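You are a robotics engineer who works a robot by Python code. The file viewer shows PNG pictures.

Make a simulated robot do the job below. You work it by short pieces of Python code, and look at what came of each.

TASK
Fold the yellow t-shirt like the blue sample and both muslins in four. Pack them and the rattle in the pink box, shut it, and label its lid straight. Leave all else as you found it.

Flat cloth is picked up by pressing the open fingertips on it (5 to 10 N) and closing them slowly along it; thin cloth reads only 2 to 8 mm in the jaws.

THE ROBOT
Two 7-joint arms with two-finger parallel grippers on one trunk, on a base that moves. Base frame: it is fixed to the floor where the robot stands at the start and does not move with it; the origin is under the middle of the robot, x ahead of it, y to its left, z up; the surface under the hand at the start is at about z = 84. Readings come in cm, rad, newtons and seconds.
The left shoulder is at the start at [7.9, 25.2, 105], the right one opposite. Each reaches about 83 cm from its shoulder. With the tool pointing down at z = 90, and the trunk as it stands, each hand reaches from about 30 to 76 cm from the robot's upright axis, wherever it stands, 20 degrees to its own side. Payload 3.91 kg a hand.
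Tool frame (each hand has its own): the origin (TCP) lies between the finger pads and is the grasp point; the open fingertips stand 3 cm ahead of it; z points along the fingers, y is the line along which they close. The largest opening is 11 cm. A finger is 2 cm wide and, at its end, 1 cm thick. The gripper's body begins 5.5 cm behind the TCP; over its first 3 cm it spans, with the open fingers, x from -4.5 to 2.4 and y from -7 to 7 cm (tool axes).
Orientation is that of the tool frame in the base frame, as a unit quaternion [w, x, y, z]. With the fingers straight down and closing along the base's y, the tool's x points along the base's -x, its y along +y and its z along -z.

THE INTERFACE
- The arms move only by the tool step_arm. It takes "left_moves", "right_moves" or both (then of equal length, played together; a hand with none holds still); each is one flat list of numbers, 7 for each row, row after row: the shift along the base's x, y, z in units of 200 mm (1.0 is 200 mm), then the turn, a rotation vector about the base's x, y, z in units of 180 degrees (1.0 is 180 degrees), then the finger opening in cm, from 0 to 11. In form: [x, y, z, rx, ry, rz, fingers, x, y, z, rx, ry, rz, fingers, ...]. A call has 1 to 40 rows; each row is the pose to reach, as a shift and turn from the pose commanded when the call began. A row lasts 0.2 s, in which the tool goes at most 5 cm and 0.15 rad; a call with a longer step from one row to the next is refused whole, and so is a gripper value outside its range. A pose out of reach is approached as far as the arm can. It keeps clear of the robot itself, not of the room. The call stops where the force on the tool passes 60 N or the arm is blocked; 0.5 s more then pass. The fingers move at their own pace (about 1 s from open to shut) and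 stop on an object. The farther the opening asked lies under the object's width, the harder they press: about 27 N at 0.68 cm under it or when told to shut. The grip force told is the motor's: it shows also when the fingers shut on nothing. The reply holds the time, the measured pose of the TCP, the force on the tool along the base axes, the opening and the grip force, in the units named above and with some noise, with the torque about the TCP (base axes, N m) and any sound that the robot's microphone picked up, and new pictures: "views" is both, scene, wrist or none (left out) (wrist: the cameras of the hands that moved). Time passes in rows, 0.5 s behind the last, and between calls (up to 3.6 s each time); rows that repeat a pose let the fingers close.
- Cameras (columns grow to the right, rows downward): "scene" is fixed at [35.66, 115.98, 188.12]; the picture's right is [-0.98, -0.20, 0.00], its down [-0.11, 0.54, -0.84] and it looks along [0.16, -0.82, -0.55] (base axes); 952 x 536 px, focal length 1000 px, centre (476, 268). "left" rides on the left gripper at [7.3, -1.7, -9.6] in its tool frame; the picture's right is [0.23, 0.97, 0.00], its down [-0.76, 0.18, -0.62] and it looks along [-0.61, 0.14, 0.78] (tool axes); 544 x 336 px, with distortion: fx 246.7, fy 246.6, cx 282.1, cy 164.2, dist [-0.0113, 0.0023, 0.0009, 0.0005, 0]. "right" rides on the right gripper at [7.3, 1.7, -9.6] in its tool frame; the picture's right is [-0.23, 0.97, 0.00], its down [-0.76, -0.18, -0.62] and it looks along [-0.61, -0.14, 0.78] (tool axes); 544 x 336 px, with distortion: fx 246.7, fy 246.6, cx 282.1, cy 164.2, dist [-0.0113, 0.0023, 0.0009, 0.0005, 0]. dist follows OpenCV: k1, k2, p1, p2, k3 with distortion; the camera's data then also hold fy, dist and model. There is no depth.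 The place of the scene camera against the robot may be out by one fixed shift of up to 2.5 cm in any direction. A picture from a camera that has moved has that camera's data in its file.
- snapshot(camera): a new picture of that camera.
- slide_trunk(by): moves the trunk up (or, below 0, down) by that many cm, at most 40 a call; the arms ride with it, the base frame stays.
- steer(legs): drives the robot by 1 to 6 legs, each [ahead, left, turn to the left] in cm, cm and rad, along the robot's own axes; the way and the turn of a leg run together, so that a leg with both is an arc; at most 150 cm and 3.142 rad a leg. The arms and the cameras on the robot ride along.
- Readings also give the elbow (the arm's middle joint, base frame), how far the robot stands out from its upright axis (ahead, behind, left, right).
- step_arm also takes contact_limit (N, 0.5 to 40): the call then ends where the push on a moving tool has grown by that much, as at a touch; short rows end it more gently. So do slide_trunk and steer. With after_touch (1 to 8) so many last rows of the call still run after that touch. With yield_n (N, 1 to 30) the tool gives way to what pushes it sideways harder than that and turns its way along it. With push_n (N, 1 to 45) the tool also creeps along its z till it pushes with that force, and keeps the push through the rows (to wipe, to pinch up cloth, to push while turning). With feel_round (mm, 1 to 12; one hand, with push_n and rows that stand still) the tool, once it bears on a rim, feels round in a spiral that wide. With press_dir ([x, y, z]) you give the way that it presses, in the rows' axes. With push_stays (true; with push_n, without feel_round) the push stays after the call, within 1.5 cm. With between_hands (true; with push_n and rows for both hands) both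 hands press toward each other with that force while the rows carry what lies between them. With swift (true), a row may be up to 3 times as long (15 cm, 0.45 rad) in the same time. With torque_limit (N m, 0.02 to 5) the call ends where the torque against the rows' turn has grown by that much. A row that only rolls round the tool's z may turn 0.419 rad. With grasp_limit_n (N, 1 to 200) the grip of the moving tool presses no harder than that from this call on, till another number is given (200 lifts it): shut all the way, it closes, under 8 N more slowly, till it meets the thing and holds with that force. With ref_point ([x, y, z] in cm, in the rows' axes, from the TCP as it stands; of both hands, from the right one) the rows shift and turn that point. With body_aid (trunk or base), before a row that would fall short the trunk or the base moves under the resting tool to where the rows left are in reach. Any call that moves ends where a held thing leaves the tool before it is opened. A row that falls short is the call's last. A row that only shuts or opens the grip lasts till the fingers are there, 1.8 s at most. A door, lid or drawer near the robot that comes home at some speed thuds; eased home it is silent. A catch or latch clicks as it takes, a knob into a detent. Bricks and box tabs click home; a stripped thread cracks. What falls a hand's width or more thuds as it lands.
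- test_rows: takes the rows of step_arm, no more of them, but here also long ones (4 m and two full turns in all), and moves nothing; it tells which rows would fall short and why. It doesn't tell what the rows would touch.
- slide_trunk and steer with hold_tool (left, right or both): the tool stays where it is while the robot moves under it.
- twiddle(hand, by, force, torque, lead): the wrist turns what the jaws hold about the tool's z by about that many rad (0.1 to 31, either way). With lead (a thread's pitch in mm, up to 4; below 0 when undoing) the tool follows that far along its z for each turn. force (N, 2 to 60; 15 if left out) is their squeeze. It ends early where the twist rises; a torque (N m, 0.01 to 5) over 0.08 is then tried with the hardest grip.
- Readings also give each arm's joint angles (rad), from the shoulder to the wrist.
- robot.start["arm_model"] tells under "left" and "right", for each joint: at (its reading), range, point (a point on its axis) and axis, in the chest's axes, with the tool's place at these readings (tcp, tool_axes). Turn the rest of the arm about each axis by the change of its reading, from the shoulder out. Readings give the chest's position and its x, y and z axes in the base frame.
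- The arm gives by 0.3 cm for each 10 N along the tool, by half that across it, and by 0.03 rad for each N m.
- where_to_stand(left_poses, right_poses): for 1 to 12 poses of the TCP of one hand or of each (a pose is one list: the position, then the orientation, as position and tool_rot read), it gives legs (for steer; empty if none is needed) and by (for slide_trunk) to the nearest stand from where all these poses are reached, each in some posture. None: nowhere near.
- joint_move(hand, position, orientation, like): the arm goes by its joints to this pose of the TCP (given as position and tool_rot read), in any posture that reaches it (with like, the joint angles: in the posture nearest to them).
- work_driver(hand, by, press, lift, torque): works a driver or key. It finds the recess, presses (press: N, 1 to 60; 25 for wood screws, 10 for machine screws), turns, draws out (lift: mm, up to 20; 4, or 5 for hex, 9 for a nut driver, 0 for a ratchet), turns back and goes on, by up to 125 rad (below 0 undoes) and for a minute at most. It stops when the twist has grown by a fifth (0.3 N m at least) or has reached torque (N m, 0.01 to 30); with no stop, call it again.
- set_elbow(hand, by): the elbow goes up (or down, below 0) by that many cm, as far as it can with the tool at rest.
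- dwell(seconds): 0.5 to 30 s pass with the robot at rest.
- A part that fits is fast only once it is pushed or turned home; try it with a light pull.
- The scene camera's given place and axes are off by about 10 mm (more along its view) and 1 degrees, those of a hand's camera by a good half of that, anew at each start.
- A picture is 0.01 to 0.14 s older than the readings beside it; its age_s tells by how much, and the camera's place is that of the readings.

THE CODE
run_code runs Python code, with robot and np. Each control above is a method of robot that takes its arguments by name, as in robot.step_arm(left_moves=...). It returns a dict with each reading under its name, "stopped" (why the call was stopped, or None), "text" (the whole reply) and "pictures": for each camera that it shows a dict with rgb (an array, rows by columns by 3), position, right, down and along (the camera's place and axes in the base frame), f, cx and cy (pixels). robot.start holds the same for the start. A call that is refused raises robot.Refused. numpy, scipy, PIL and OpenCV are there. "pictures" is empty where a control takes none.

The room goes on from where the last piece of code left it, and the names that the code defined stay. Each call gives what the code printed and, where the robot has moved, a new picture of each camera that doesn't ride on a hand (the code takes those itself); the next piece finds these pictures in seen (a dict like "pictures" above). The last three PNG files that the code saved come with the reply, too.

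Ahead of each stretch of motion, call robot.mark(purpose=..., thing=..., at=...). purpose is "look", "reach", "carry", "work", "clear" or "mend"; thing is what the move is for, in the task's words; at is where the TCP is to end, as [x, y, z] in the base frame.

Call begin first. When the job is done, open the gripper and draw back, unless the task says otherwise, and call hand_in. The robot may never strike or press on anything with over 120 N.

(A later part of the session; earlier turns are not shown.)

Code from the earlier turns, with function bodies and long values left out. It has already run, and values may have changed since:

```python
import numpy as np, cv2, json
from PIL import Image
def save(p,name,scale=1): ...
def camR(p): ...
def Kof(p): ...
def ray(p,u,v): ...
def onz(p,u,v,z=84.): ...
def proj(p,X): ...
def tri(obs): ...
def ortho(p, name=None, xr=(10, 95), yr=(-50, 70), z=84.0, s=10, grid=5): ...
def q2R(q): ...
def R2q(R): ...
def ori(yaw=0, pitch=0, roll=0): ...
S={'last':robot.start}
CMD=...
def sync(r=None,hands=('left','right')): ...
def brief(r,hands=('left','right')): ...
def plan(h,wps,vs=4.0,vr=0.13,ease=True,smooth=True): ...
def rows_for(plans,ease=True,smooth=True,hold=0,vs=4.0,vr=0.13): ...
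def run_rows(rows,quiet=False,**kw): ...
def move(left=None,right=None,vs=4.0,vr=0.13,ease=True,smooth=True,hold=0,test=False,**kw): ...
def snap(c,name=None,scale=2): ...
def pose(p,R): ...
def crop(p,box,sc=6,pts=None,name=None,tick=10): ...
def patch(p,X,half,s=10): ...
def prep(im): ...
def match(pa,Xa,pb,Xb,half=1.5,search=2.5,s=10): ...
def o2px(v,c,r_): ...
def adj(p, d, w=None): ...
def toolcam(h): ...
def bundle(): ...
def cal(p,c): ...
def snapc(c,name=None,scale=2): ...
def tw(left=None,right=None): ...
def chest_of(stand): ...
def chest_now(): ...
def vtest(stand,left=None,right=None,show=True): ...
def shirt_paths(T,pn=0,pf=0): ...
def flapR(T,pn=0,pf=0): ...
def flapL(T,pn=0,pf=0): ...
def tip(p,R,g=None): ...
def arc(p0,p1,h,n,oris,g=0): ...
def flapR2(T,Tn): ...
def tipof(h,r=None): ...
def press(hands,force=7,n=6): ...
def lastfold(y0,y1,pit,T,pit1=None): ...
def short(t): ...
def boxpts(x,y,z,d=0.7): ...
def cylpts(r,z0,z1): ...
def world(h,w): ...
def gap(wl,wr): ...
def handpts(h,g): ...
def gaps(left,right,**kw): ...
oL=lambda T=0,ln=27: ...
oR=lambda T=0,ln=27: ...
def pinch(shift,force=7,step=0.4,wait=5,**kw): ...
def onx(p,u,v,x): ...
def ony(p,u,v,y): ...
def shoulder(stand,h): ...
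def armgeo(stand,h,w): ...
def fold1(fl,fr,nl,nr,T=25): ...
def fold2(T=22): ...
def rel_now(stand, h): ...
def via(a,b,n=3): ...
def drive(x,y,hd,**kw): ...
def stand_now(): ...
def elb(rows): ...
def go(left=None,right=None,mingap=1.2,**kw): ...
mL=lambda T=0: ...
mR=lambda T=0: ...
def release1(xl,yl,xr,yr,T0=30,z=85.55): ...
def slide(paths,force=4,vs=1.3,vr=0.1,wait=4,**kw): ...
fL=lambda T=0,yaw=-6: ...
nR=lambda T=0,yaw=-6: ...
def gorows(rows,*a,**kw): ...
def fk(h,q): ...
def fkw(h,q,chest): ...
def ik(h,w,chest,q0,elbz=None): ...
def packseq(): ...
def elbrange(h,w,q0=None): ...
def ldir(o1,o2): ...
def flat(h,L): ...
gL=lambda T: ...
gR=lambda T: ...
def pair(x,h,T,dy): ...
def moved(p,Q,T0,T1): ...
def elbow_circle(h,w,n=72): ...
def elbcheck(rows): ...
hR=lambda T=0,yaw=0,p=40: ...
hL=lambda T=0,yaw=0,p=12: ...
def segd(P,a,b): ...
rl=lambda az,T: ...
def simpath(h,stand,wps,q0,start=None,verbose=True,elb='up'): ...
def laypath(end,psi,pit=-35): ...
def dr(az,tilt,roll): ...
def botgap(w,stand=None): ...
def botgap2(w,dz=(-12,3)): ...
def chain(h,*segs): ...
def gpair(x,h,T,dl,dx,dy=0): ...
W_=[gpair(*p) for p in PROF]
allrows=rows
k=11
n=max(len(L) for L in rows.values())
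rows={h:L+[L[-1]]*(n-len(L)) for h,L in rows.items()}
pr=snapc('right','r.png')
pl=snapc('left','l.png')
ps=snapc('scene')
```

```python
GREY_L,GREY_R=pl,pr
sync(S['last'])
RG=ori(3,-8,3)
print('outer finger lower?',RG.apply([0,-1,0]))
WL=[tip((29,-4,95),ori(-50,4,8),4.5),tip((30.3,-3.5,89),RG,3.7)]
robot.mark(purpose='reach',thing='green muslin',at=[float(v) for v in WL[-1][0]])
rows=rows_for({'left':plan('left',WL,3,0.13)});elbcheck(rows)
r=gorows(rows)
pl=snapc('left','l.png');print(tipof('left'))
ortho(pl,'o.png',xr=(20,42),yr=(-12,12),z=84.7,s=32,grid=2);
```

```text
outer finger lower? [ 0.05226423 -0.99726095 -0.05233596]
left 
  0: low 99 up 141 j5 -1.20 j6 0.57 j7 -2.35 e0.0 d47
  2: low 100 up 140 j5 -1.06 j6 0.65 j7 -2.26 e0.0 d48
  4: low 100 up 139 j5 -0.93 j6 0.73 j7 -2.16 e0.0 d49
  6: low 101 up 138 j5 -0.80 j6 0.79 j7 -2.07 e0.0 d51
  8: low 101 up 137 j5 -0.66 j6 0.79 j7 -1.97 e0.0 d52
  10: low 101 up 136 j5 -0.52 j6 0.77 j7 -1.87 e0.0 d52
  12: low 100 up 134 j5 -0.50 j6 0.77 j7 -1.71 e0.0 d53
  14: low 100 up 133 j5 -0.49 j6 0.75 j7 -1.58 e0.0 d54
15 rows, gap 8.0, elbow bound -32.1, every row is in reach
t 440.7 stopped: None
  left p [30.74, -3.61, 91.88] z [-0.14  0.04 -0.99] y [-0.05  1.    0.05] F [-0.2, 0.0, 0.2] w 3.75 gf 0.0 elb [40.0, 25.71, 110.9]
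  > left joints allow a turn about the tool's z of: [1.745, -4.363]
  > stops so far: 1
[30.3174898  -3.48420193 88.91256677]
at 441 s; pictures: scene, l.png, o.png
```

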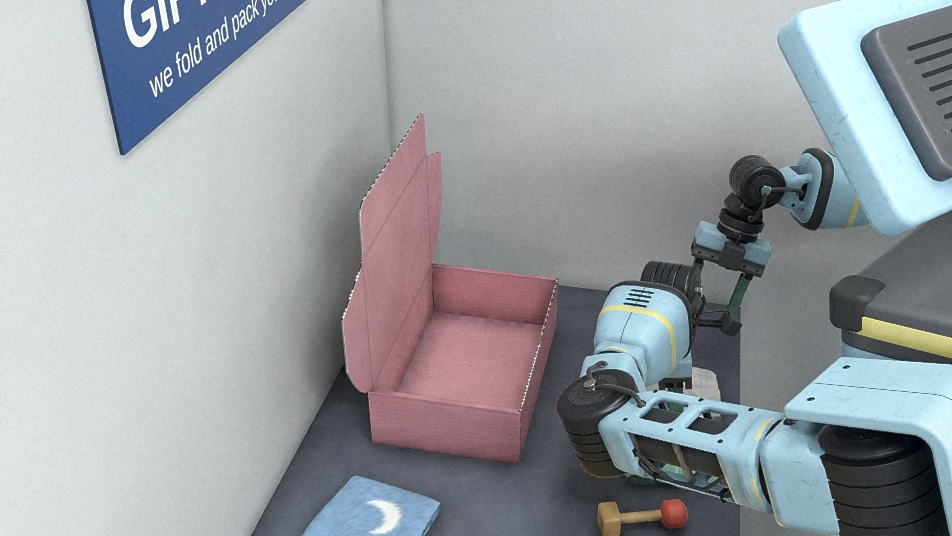

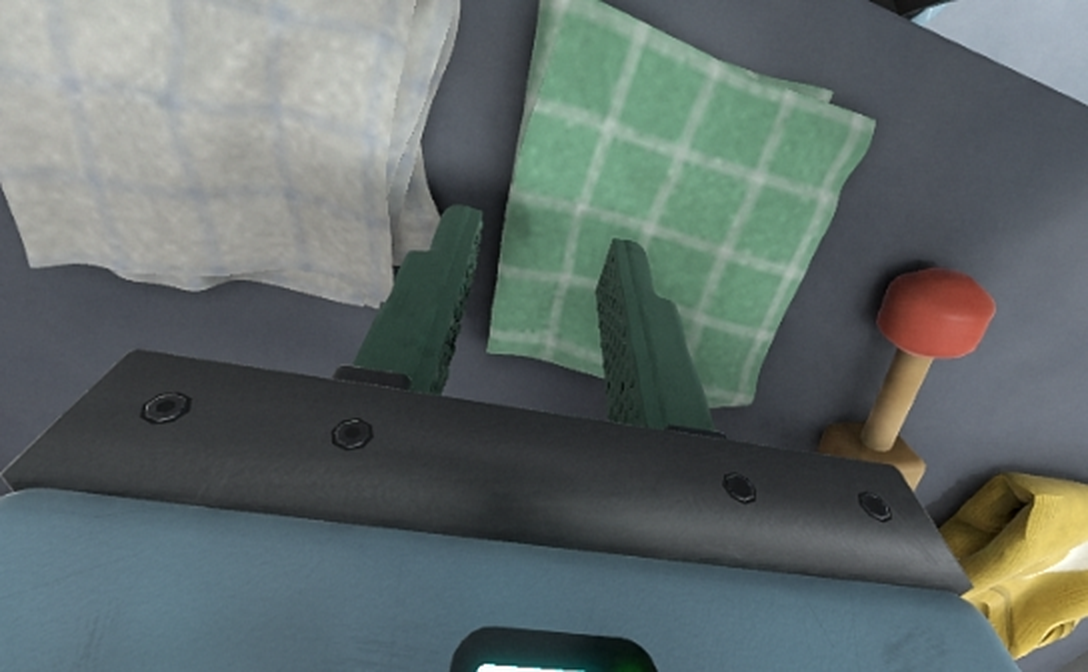

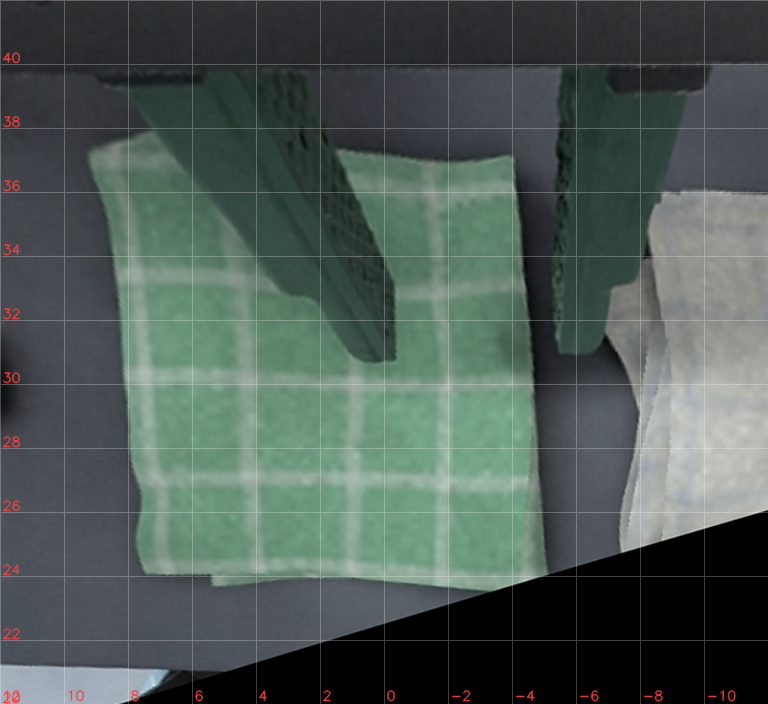

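```python
RG=ori(4.5,-8,3)
r=go(left=[tip((29.8,-3.4,85.0),RG,3.75)],vs=1.5,quiet=True)
r=pinch({'left':0.9},force=4.5,press_dir=[0,0,-1],wait=4)
pl=snapc('left','l.png')
```

```text
4 rows, gap 9.9, elbow bound -32.1, every row is in reach
t 449.9 stopped: None
  left p [30.06, -2.05, 87.55] z [-0.14  0.04 -0.99] y [-0.08  1.    0.05] F [0.5, -0.9, 4.8] w 0.42 gf 2.8 elb [39.79, 27.21, 108.7]
  > left joints allow a turn about the tool's z of: [1.745, -4.538]
  > stops so far: 1
left tip [29.64 -1.94 84.58]
at 450 s; pictures: scene, l.png
```

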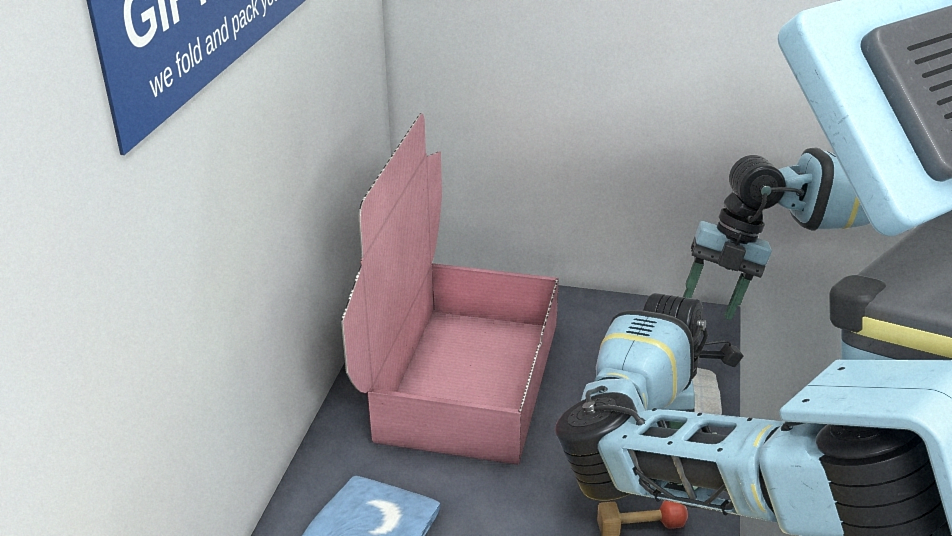

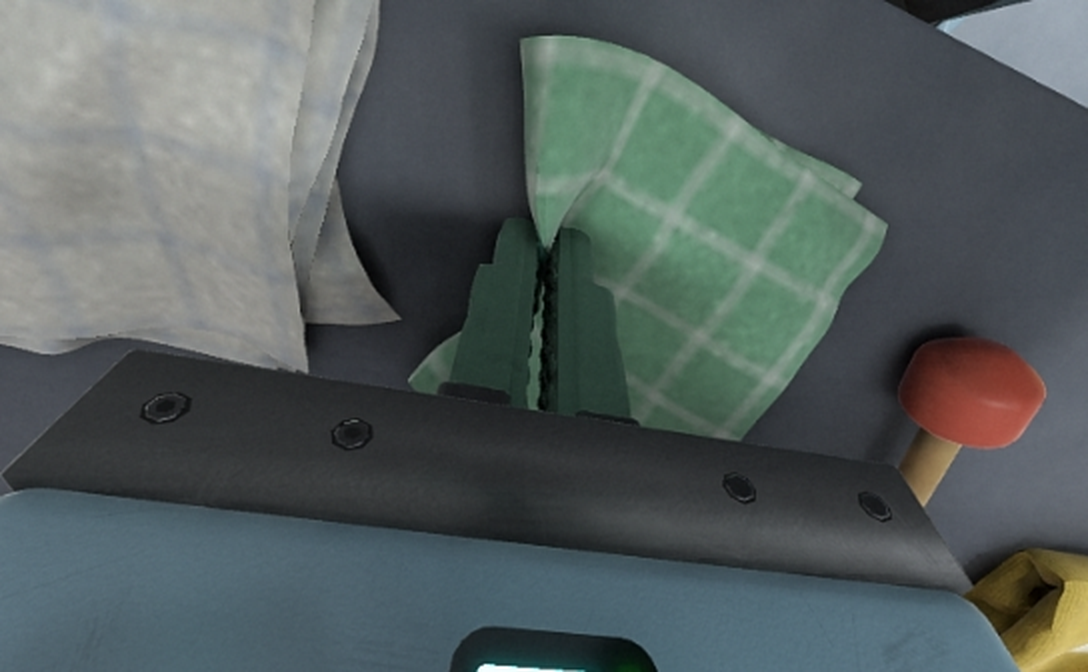

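```python
RY=ori(-266,-8,-3);print(RY.apply([0,1,0]))
WL=[tip((29.7,-1.2,88),RG,0),tip((30.2,1.5,93),ori(6,-8,0),0),tip((32,4,99.5),ori(20,-8,0),0),tip((37,8,105),ori(85,-8,0),0),tip((41,10.5,108),ori(154,-8,0),0)]
rl_=chain('left',(WL[:3],1.8,0.1,False),(WL[3:],3,0.14,False))
rr_=chain('right',([tip((25.5,-14.2,89),RY,3.7)],1.5,0.07,True))
k=10;cR=(CMD['right']['p'],CMD['right']['R'],CMD['right']['g'])
rows={'left':rl_,'right':([cR]*k+rr_+[rr_[-1]]*40)[:len(rl_)]};print(len(rl_),len(rr_))
robot.mark(purpose='carry',thing='green muslin',at=[float(v) for v in WL[-1][0]])
r=gorows(rows)
pr=snapc('right','r.png'); pl=snapc('left','l.png');print(tipof('right'))
ortho(pr,'o.png',xr=(20,40),yr=(-24,-4),z=84.7,s=32,grid=2);
```

```text
[-0.99619692 -0.06966087 -0.05233596]
27 9
27 rows, gap 11.7, elbow bound -32.1, every row is in reach
t 456.4 stopped: None
  left p [40.72, 10.72, 110.84] z [ 0.12 -0.07 -0.99] y [-0.44 -0.9   0.  ] F [-0.2, 0.2, -0.3] w 0.25 gf 26.8 elb [48.7, 40.59, 124.5]
  right p [25.27, -13.74, 92.0] z [ 0.06 -0.14 -0.99] y [-1.   -0.07 -0.05] F [-0.4, 0.0, -0.1] w 3.85 gf 0.1 elb [-2.81, -26.31, 110.79]
  > left joints allow a turn about the tool's z of: [4.538, -1.396]
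  > right joints allow a turn about the tool's z of: [1.222, -5.236]
  > stops so far: 1
[ 25.46170551 -14.15693352  89.03530517]
at 457 s; pictures: scene, r.png, l.png, o.png
```

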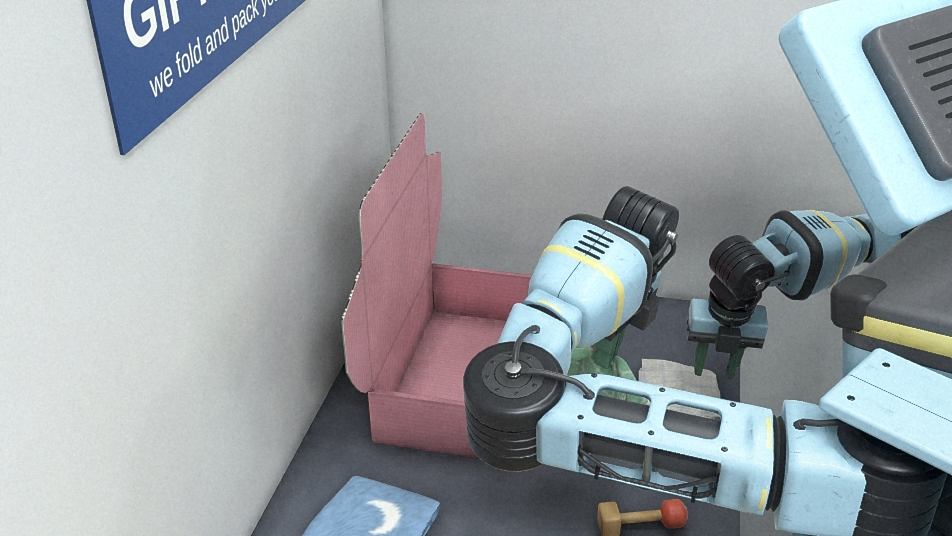

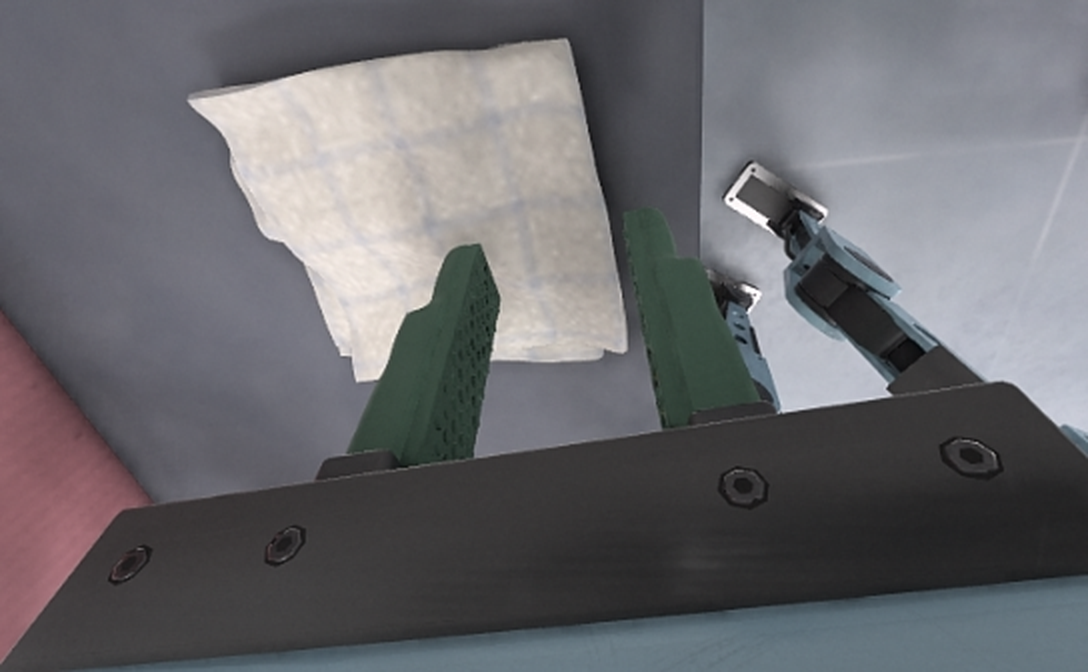

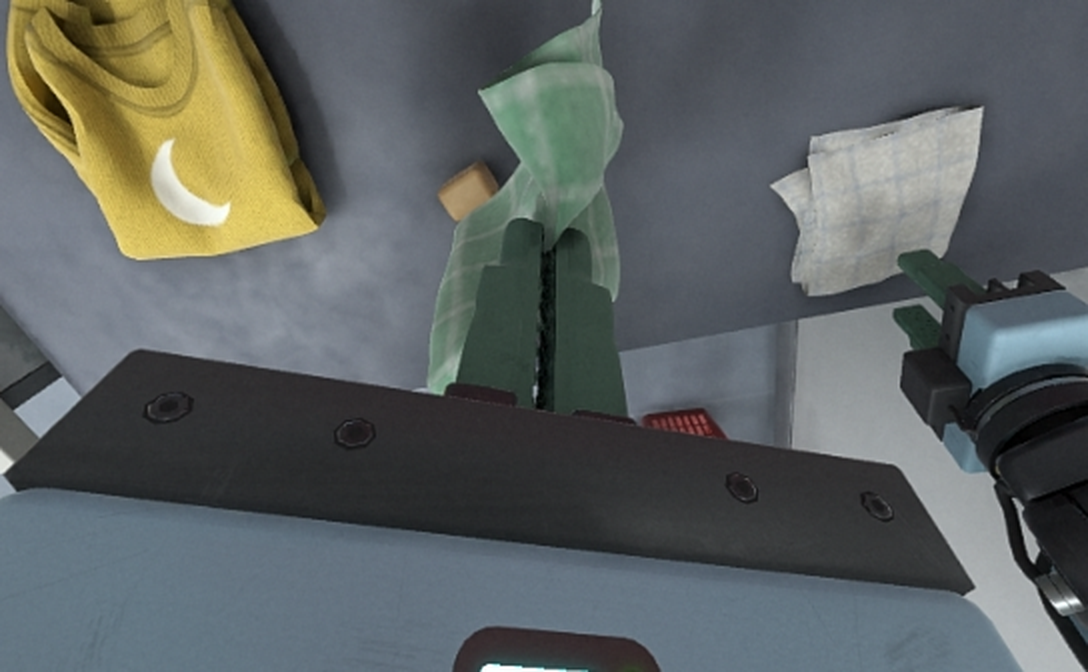

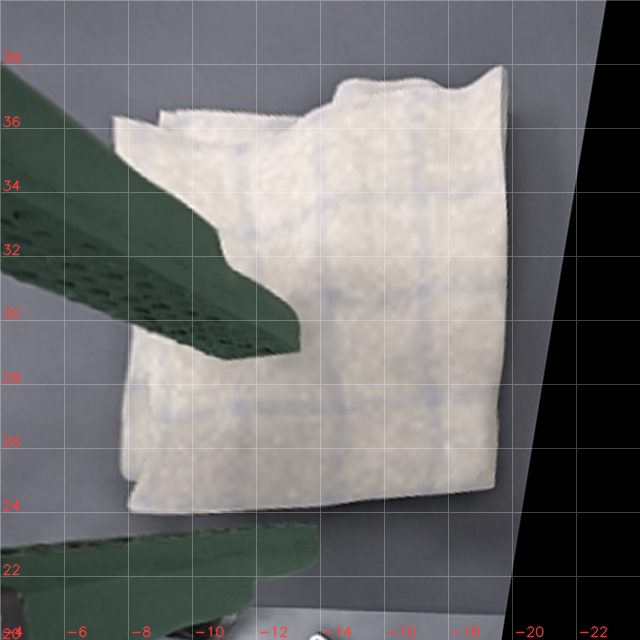

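```python
ps=snapc('scene');crop(ps,(540,290,700,430),6,name='c1.png');crop(pl,(200,0,330,200),5,name='c2.png');
```

```text
at 457 s; pictures: c1.png, c2.png
```

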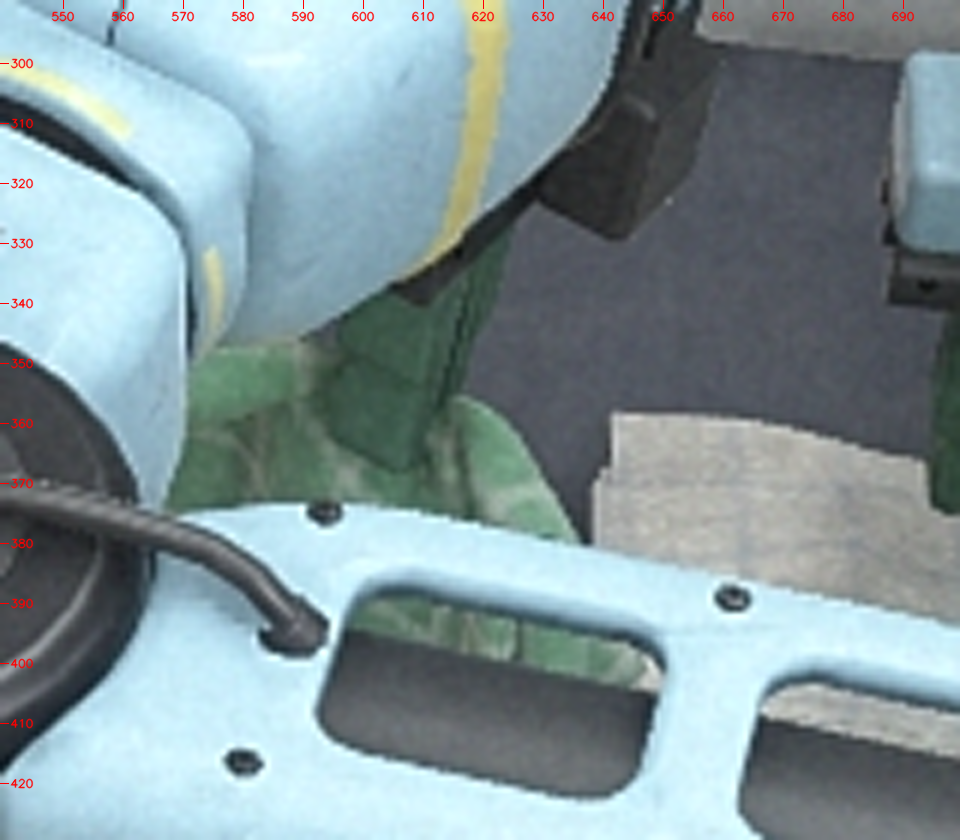

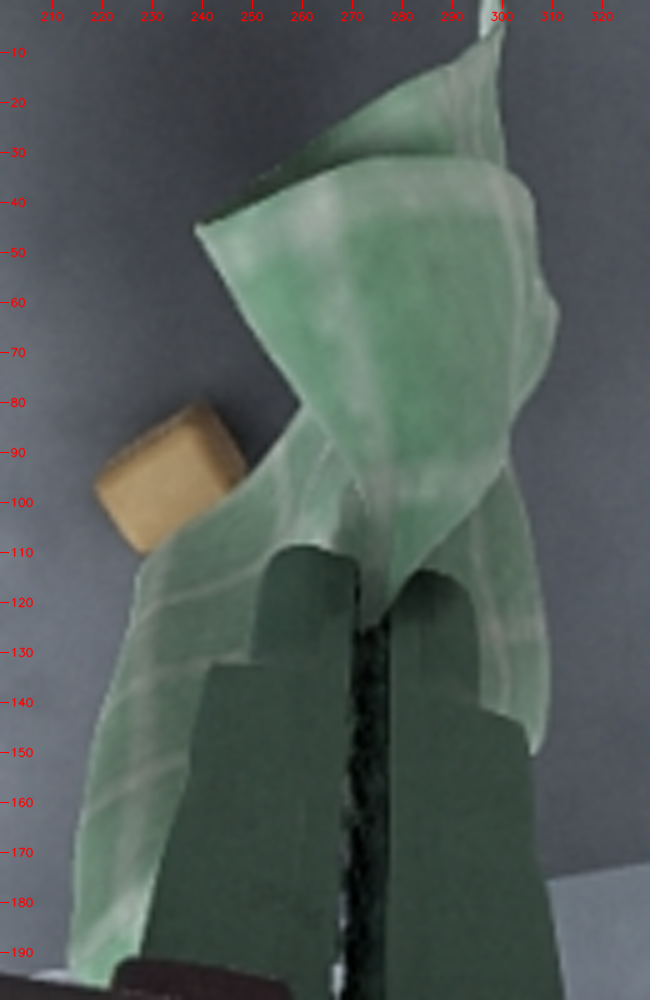

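```python
robot.mark(purpose='reach',thing='grey muslin',at=[25.5,-13.5,87.6])
r=go(right=[tip((25.65,-14.0,85.0),RY,3.85)],vs=1.5,quiet=True)
r=pinch({'right':-0.9},force=4.5,press_dir=[0,0,-1],wait=4)
pr=snapc('right','r.png'); pl=snapc('left','l.png')
```

```text
4 rows, gap 16.5, elbow bound -29.6, every row is in reach
t 461.7 stopped: None
  right p [27.0, -13.42, 87.5] z [ 0.06 -0.14 -0.99] y [-1.   -0.07 -0.05] F [-1.7, -0.1, 5.0] w 0.82 gf 19.9 elb [-1.61, -24.7, 108.78]
  > right joints allow a turn about the tool's z of: [1.396, -5.411]
  > stops so far: 1
right tip [ 27.19 -13.84  84.54]
at 462 s; pictures: scene, r.png, l.png
```

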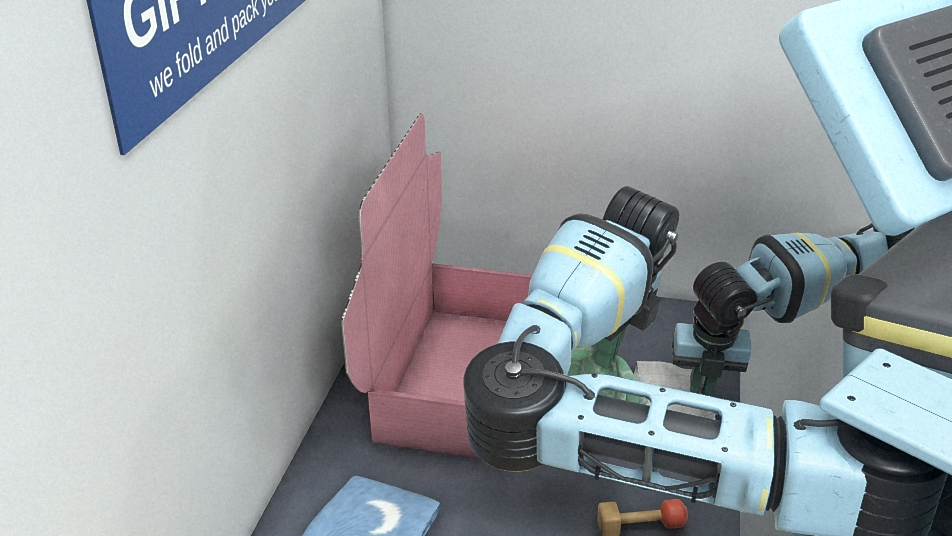

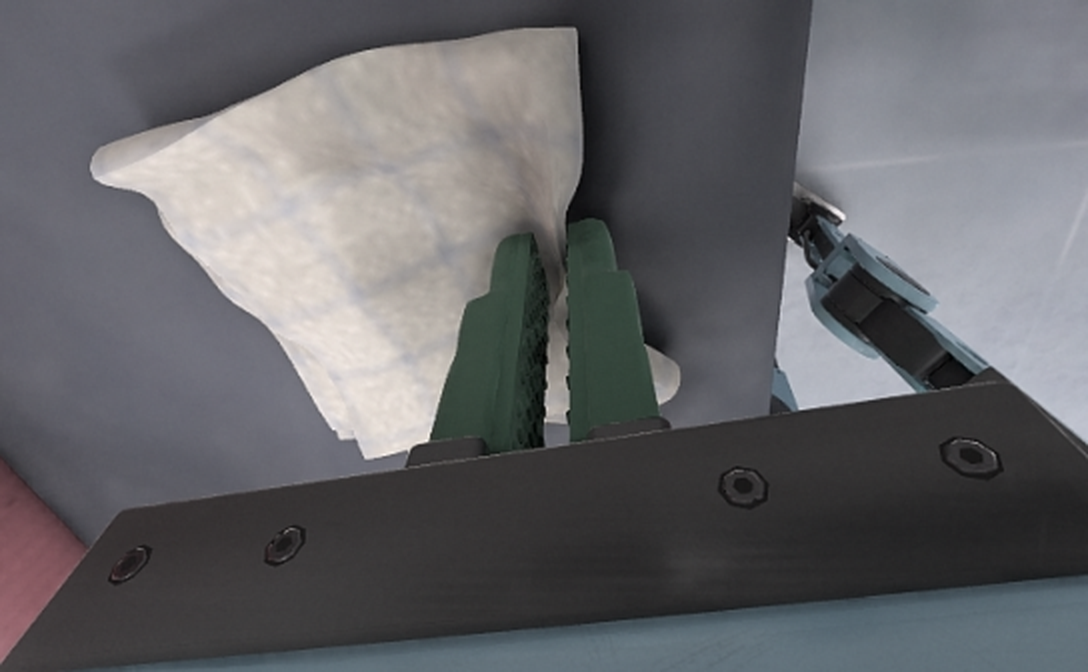

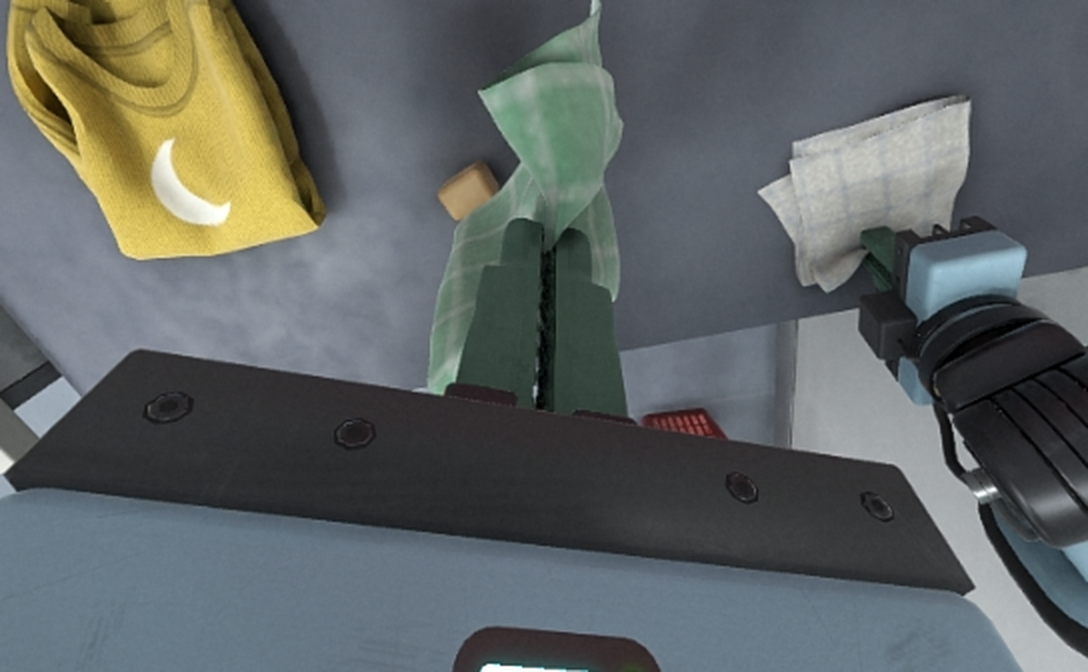

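```python
robot.mark(purpose='carry',thing='grey muslin',at=[30.4,-5.7,111])
r=go(right=[tip((27.5,-13.84,88.2),RY,0)],vs=1.0)
pr=snapc('right','r.png'); pl=snapc('left','l.png');crop(pl,(365,30,505,165),7,name='c1.png');
```

```text
5 rows, gap 15.2, elbow bound -28.9, every row is in reach
t 463.1 stopped: None
  right p [27.35, -13.45, 91.02] z [ 0.06 -0.13 -0.99] y [-1.   -0.07 -0.05] F [-0.6, 0.0, -0.4] w 0.7 gf 16.7 elb [-1.11, -25.18, 110.09]
  > right joints allow a turn about the tool's z of: [1.396, -5.236]
  > stops so far: 1
at 463 s; pictures: scene, r.png, l.png, c1.png
```

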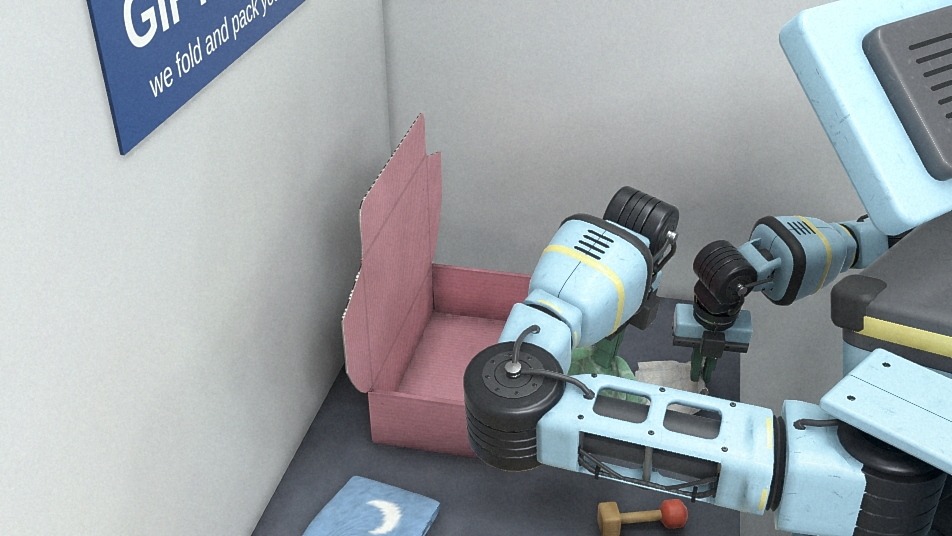

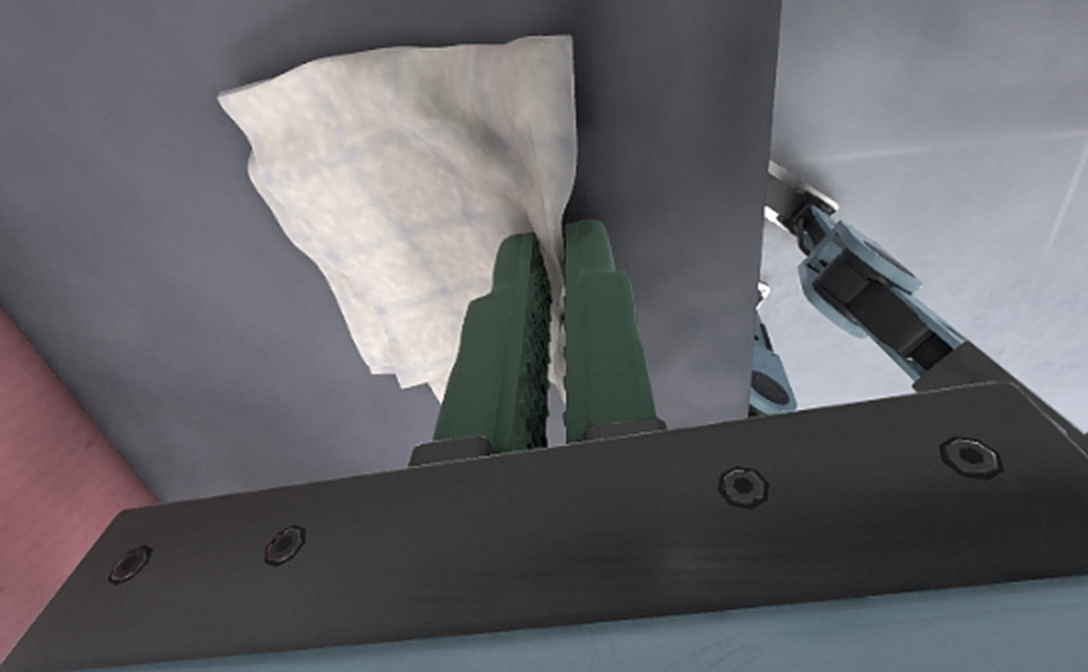

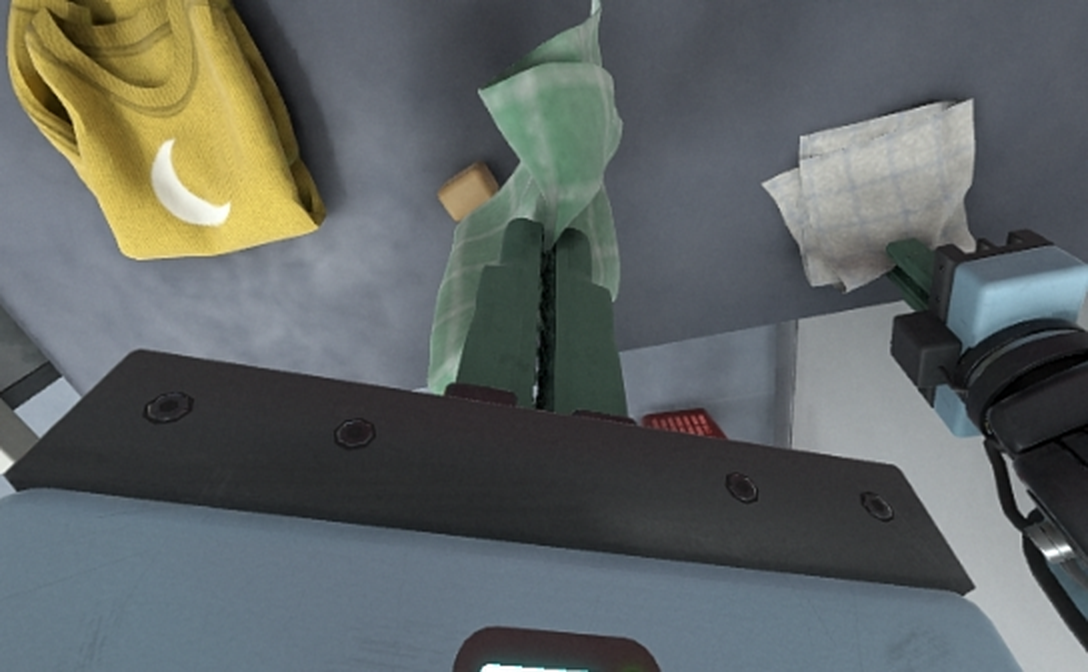

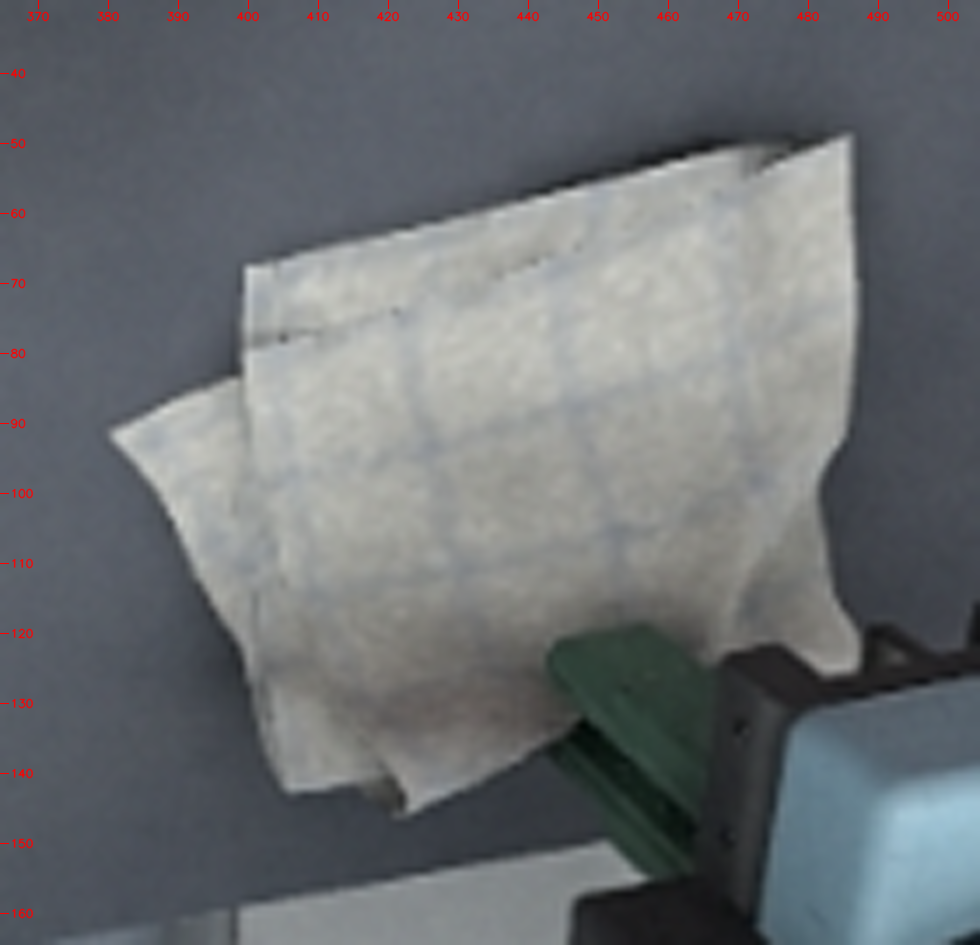

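```python
robot.mark(purpose='mend',thing='grey muslin',at=[26,-14.8,88])
RYb=ori(-266,-8,-10)
rows={'right':chain('right',([tip((26.6,-13.84,86.3),RYb,0),tip((25.6,-13.84,85.4),RYb,0)],0.9,0.08,False))}
w=rows['right'][-1];rows['right']+=[(w[0],w[1],1.3)]*3
sv=dict(CMD['right']);CMD['right'].update(p=w[0],R=w[1],g=1.3)
rows['right']+=chain('right',([tip((24.9,-13.9,86.0),RYb,2.6),tip((25,-14.6,88),ori(-266,-8,-4),5.4)],0.8,0.08,False));CMD['right'].update(sv)
r=gorows(rows)
pr=snapc('right','r.png'); pl=snapc('left');crop(pl,(365,30,505,165),7,name='c1.png');print(tipof('right'))
ortho(pr,'o.png',xr=(20,40),yr=(-24,-4),z=84.7,s=32,grid=2);
```

```text
12 rows, gap 16.0, elbow bound -30.1, every row is in reach
t 466.0 stopped: None
  right p [24.72, -14.16, 90.87] z [ 0.08 -0.13 -0.99] y [-1.   -0.07 -0.07] F [-0.7, -0.2, -0.1] w 5.4 gf 0.1 elb [-4.01, -26.27, 110.11]
  > right joints allow a turn about the tool's z of: [1.396, -5.411]
  > stops so far: 1
[ 24.94806863 -14.53811457  87.9026756 ]
at 466 s; pictures: scene, r.png, c1.png, o.png
```

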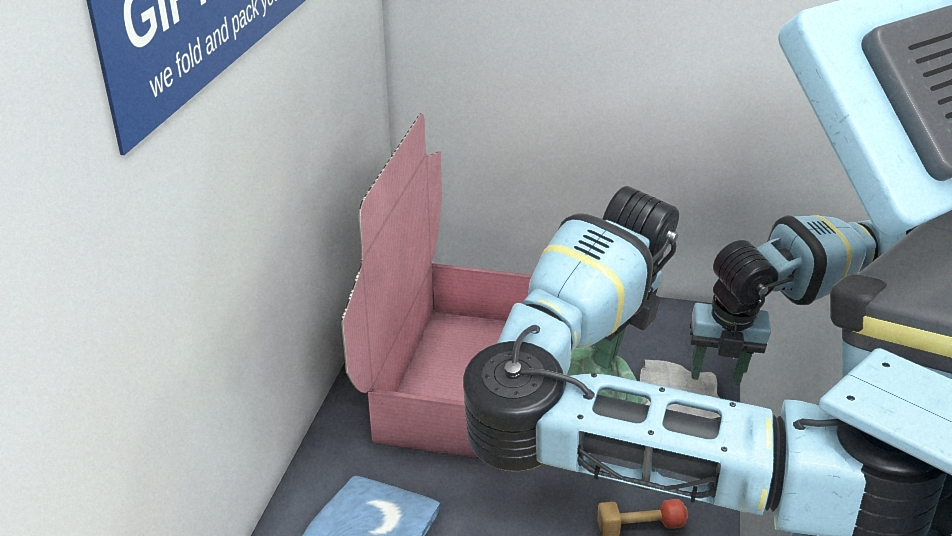

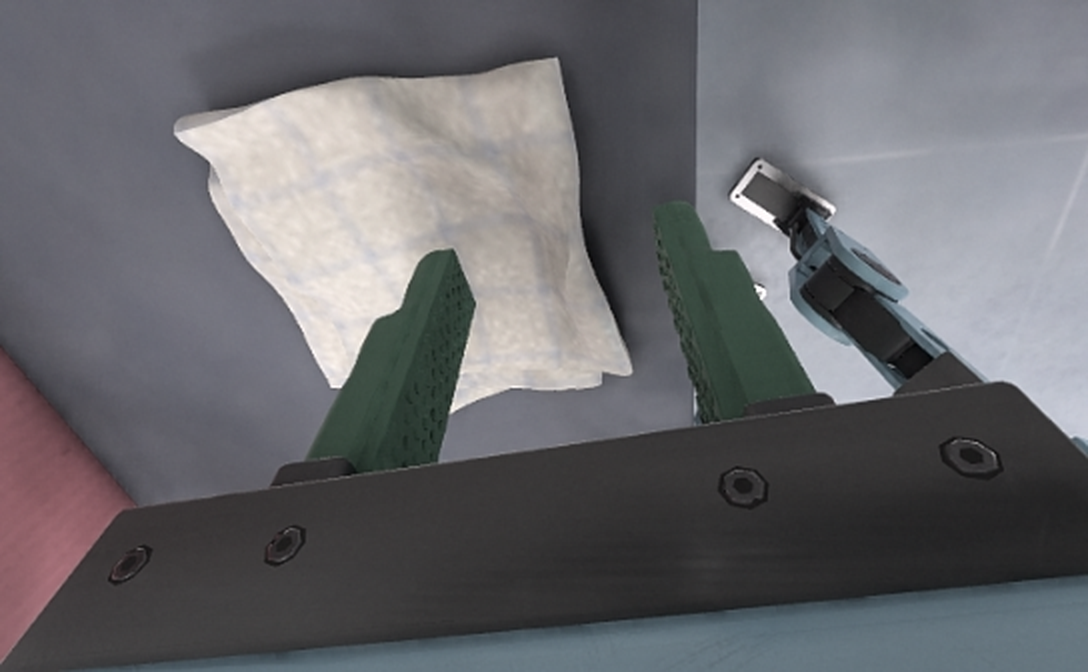

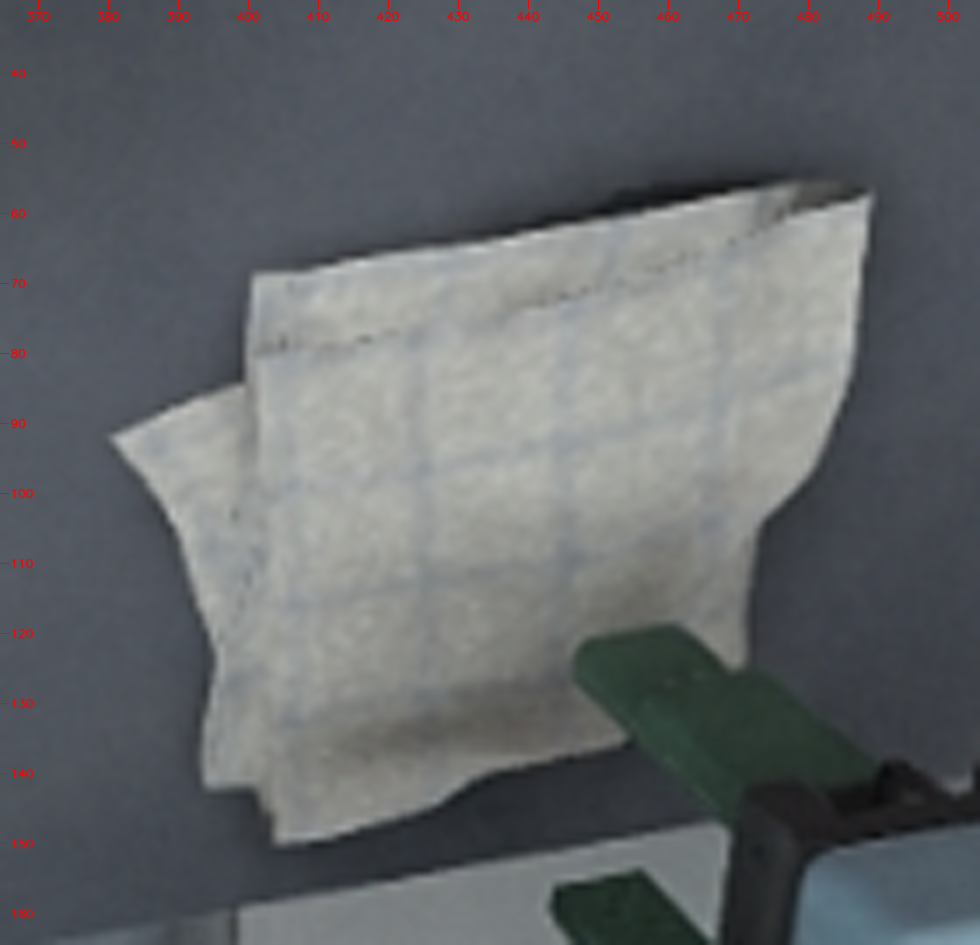

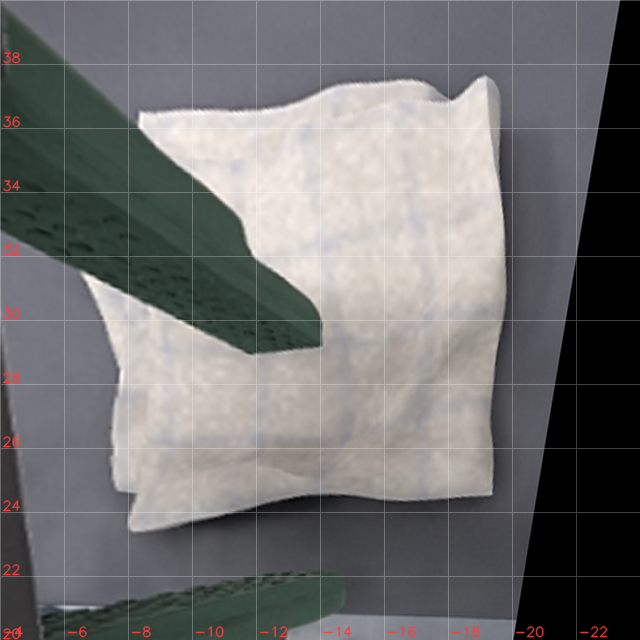

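```python
RY=ori(-268,-8,-3.5)
r=go(right=[tip((26.5,-15.2,85.3),RY,5.4)],vs=1.2,quiet=True)
pr=snapc('right','r0.png')
c=CMD['right'];g0=5.4;yv=RY.apply([0,1,0]);tin=c['p']+3*RY.apply([0,0,1])-yv*g0/2
L=[(c['p'],RY,g0)]*5
for g in np.linspace(g0,0,15)[1:]:
    gg=max(g,0.6);ph=np.degrees(np.arcsin(0.3/(gg+0.5)));ph=min(max(ph,3.5),13)
    R_=ori(-268,-8,-ph);L.append((tin+R_.apply([0,1,0])*gg/2-3*R_.apply([0,0,1]),R_,g))
L+=[L[-1]]*2
r=gorows({'right':L},push_n=7,press_dir=[0,0,-1]);sync(r,['right']);CMD['right']['g']=0;print(tipof('right'))
pr=snapc('right','r.png'); pl=snapc('left');crop(pl,(365,30,505,165),7,name='c1.png');
```

```text
4 rows, gap 17.4, elbow bound -29.8, every row is in reach
21 rows, gap 17.4, elbow bound -29.5, every row is in reach
t 471.7 stopped: None
  right p [27.99, -14.7, 87.46] z [ 0.23 -0.12 -0.97] y [-0.97 -0.03 -0.22] F [-6.9, 0.9, 7.6] w 0.62 gf 16.4 elb [-4.09, -25.29, 108.1]
  > right joints allow a turn about the tool's z of: [1.396, -5.585]
  > stops so far: 1
  !! off right [-0.23  0.02 -0.83]
[ 28.66690923 -15.07191298  84.56112528]
at 472 s; pictures: scene, r0.png, r.png, c1.png
```

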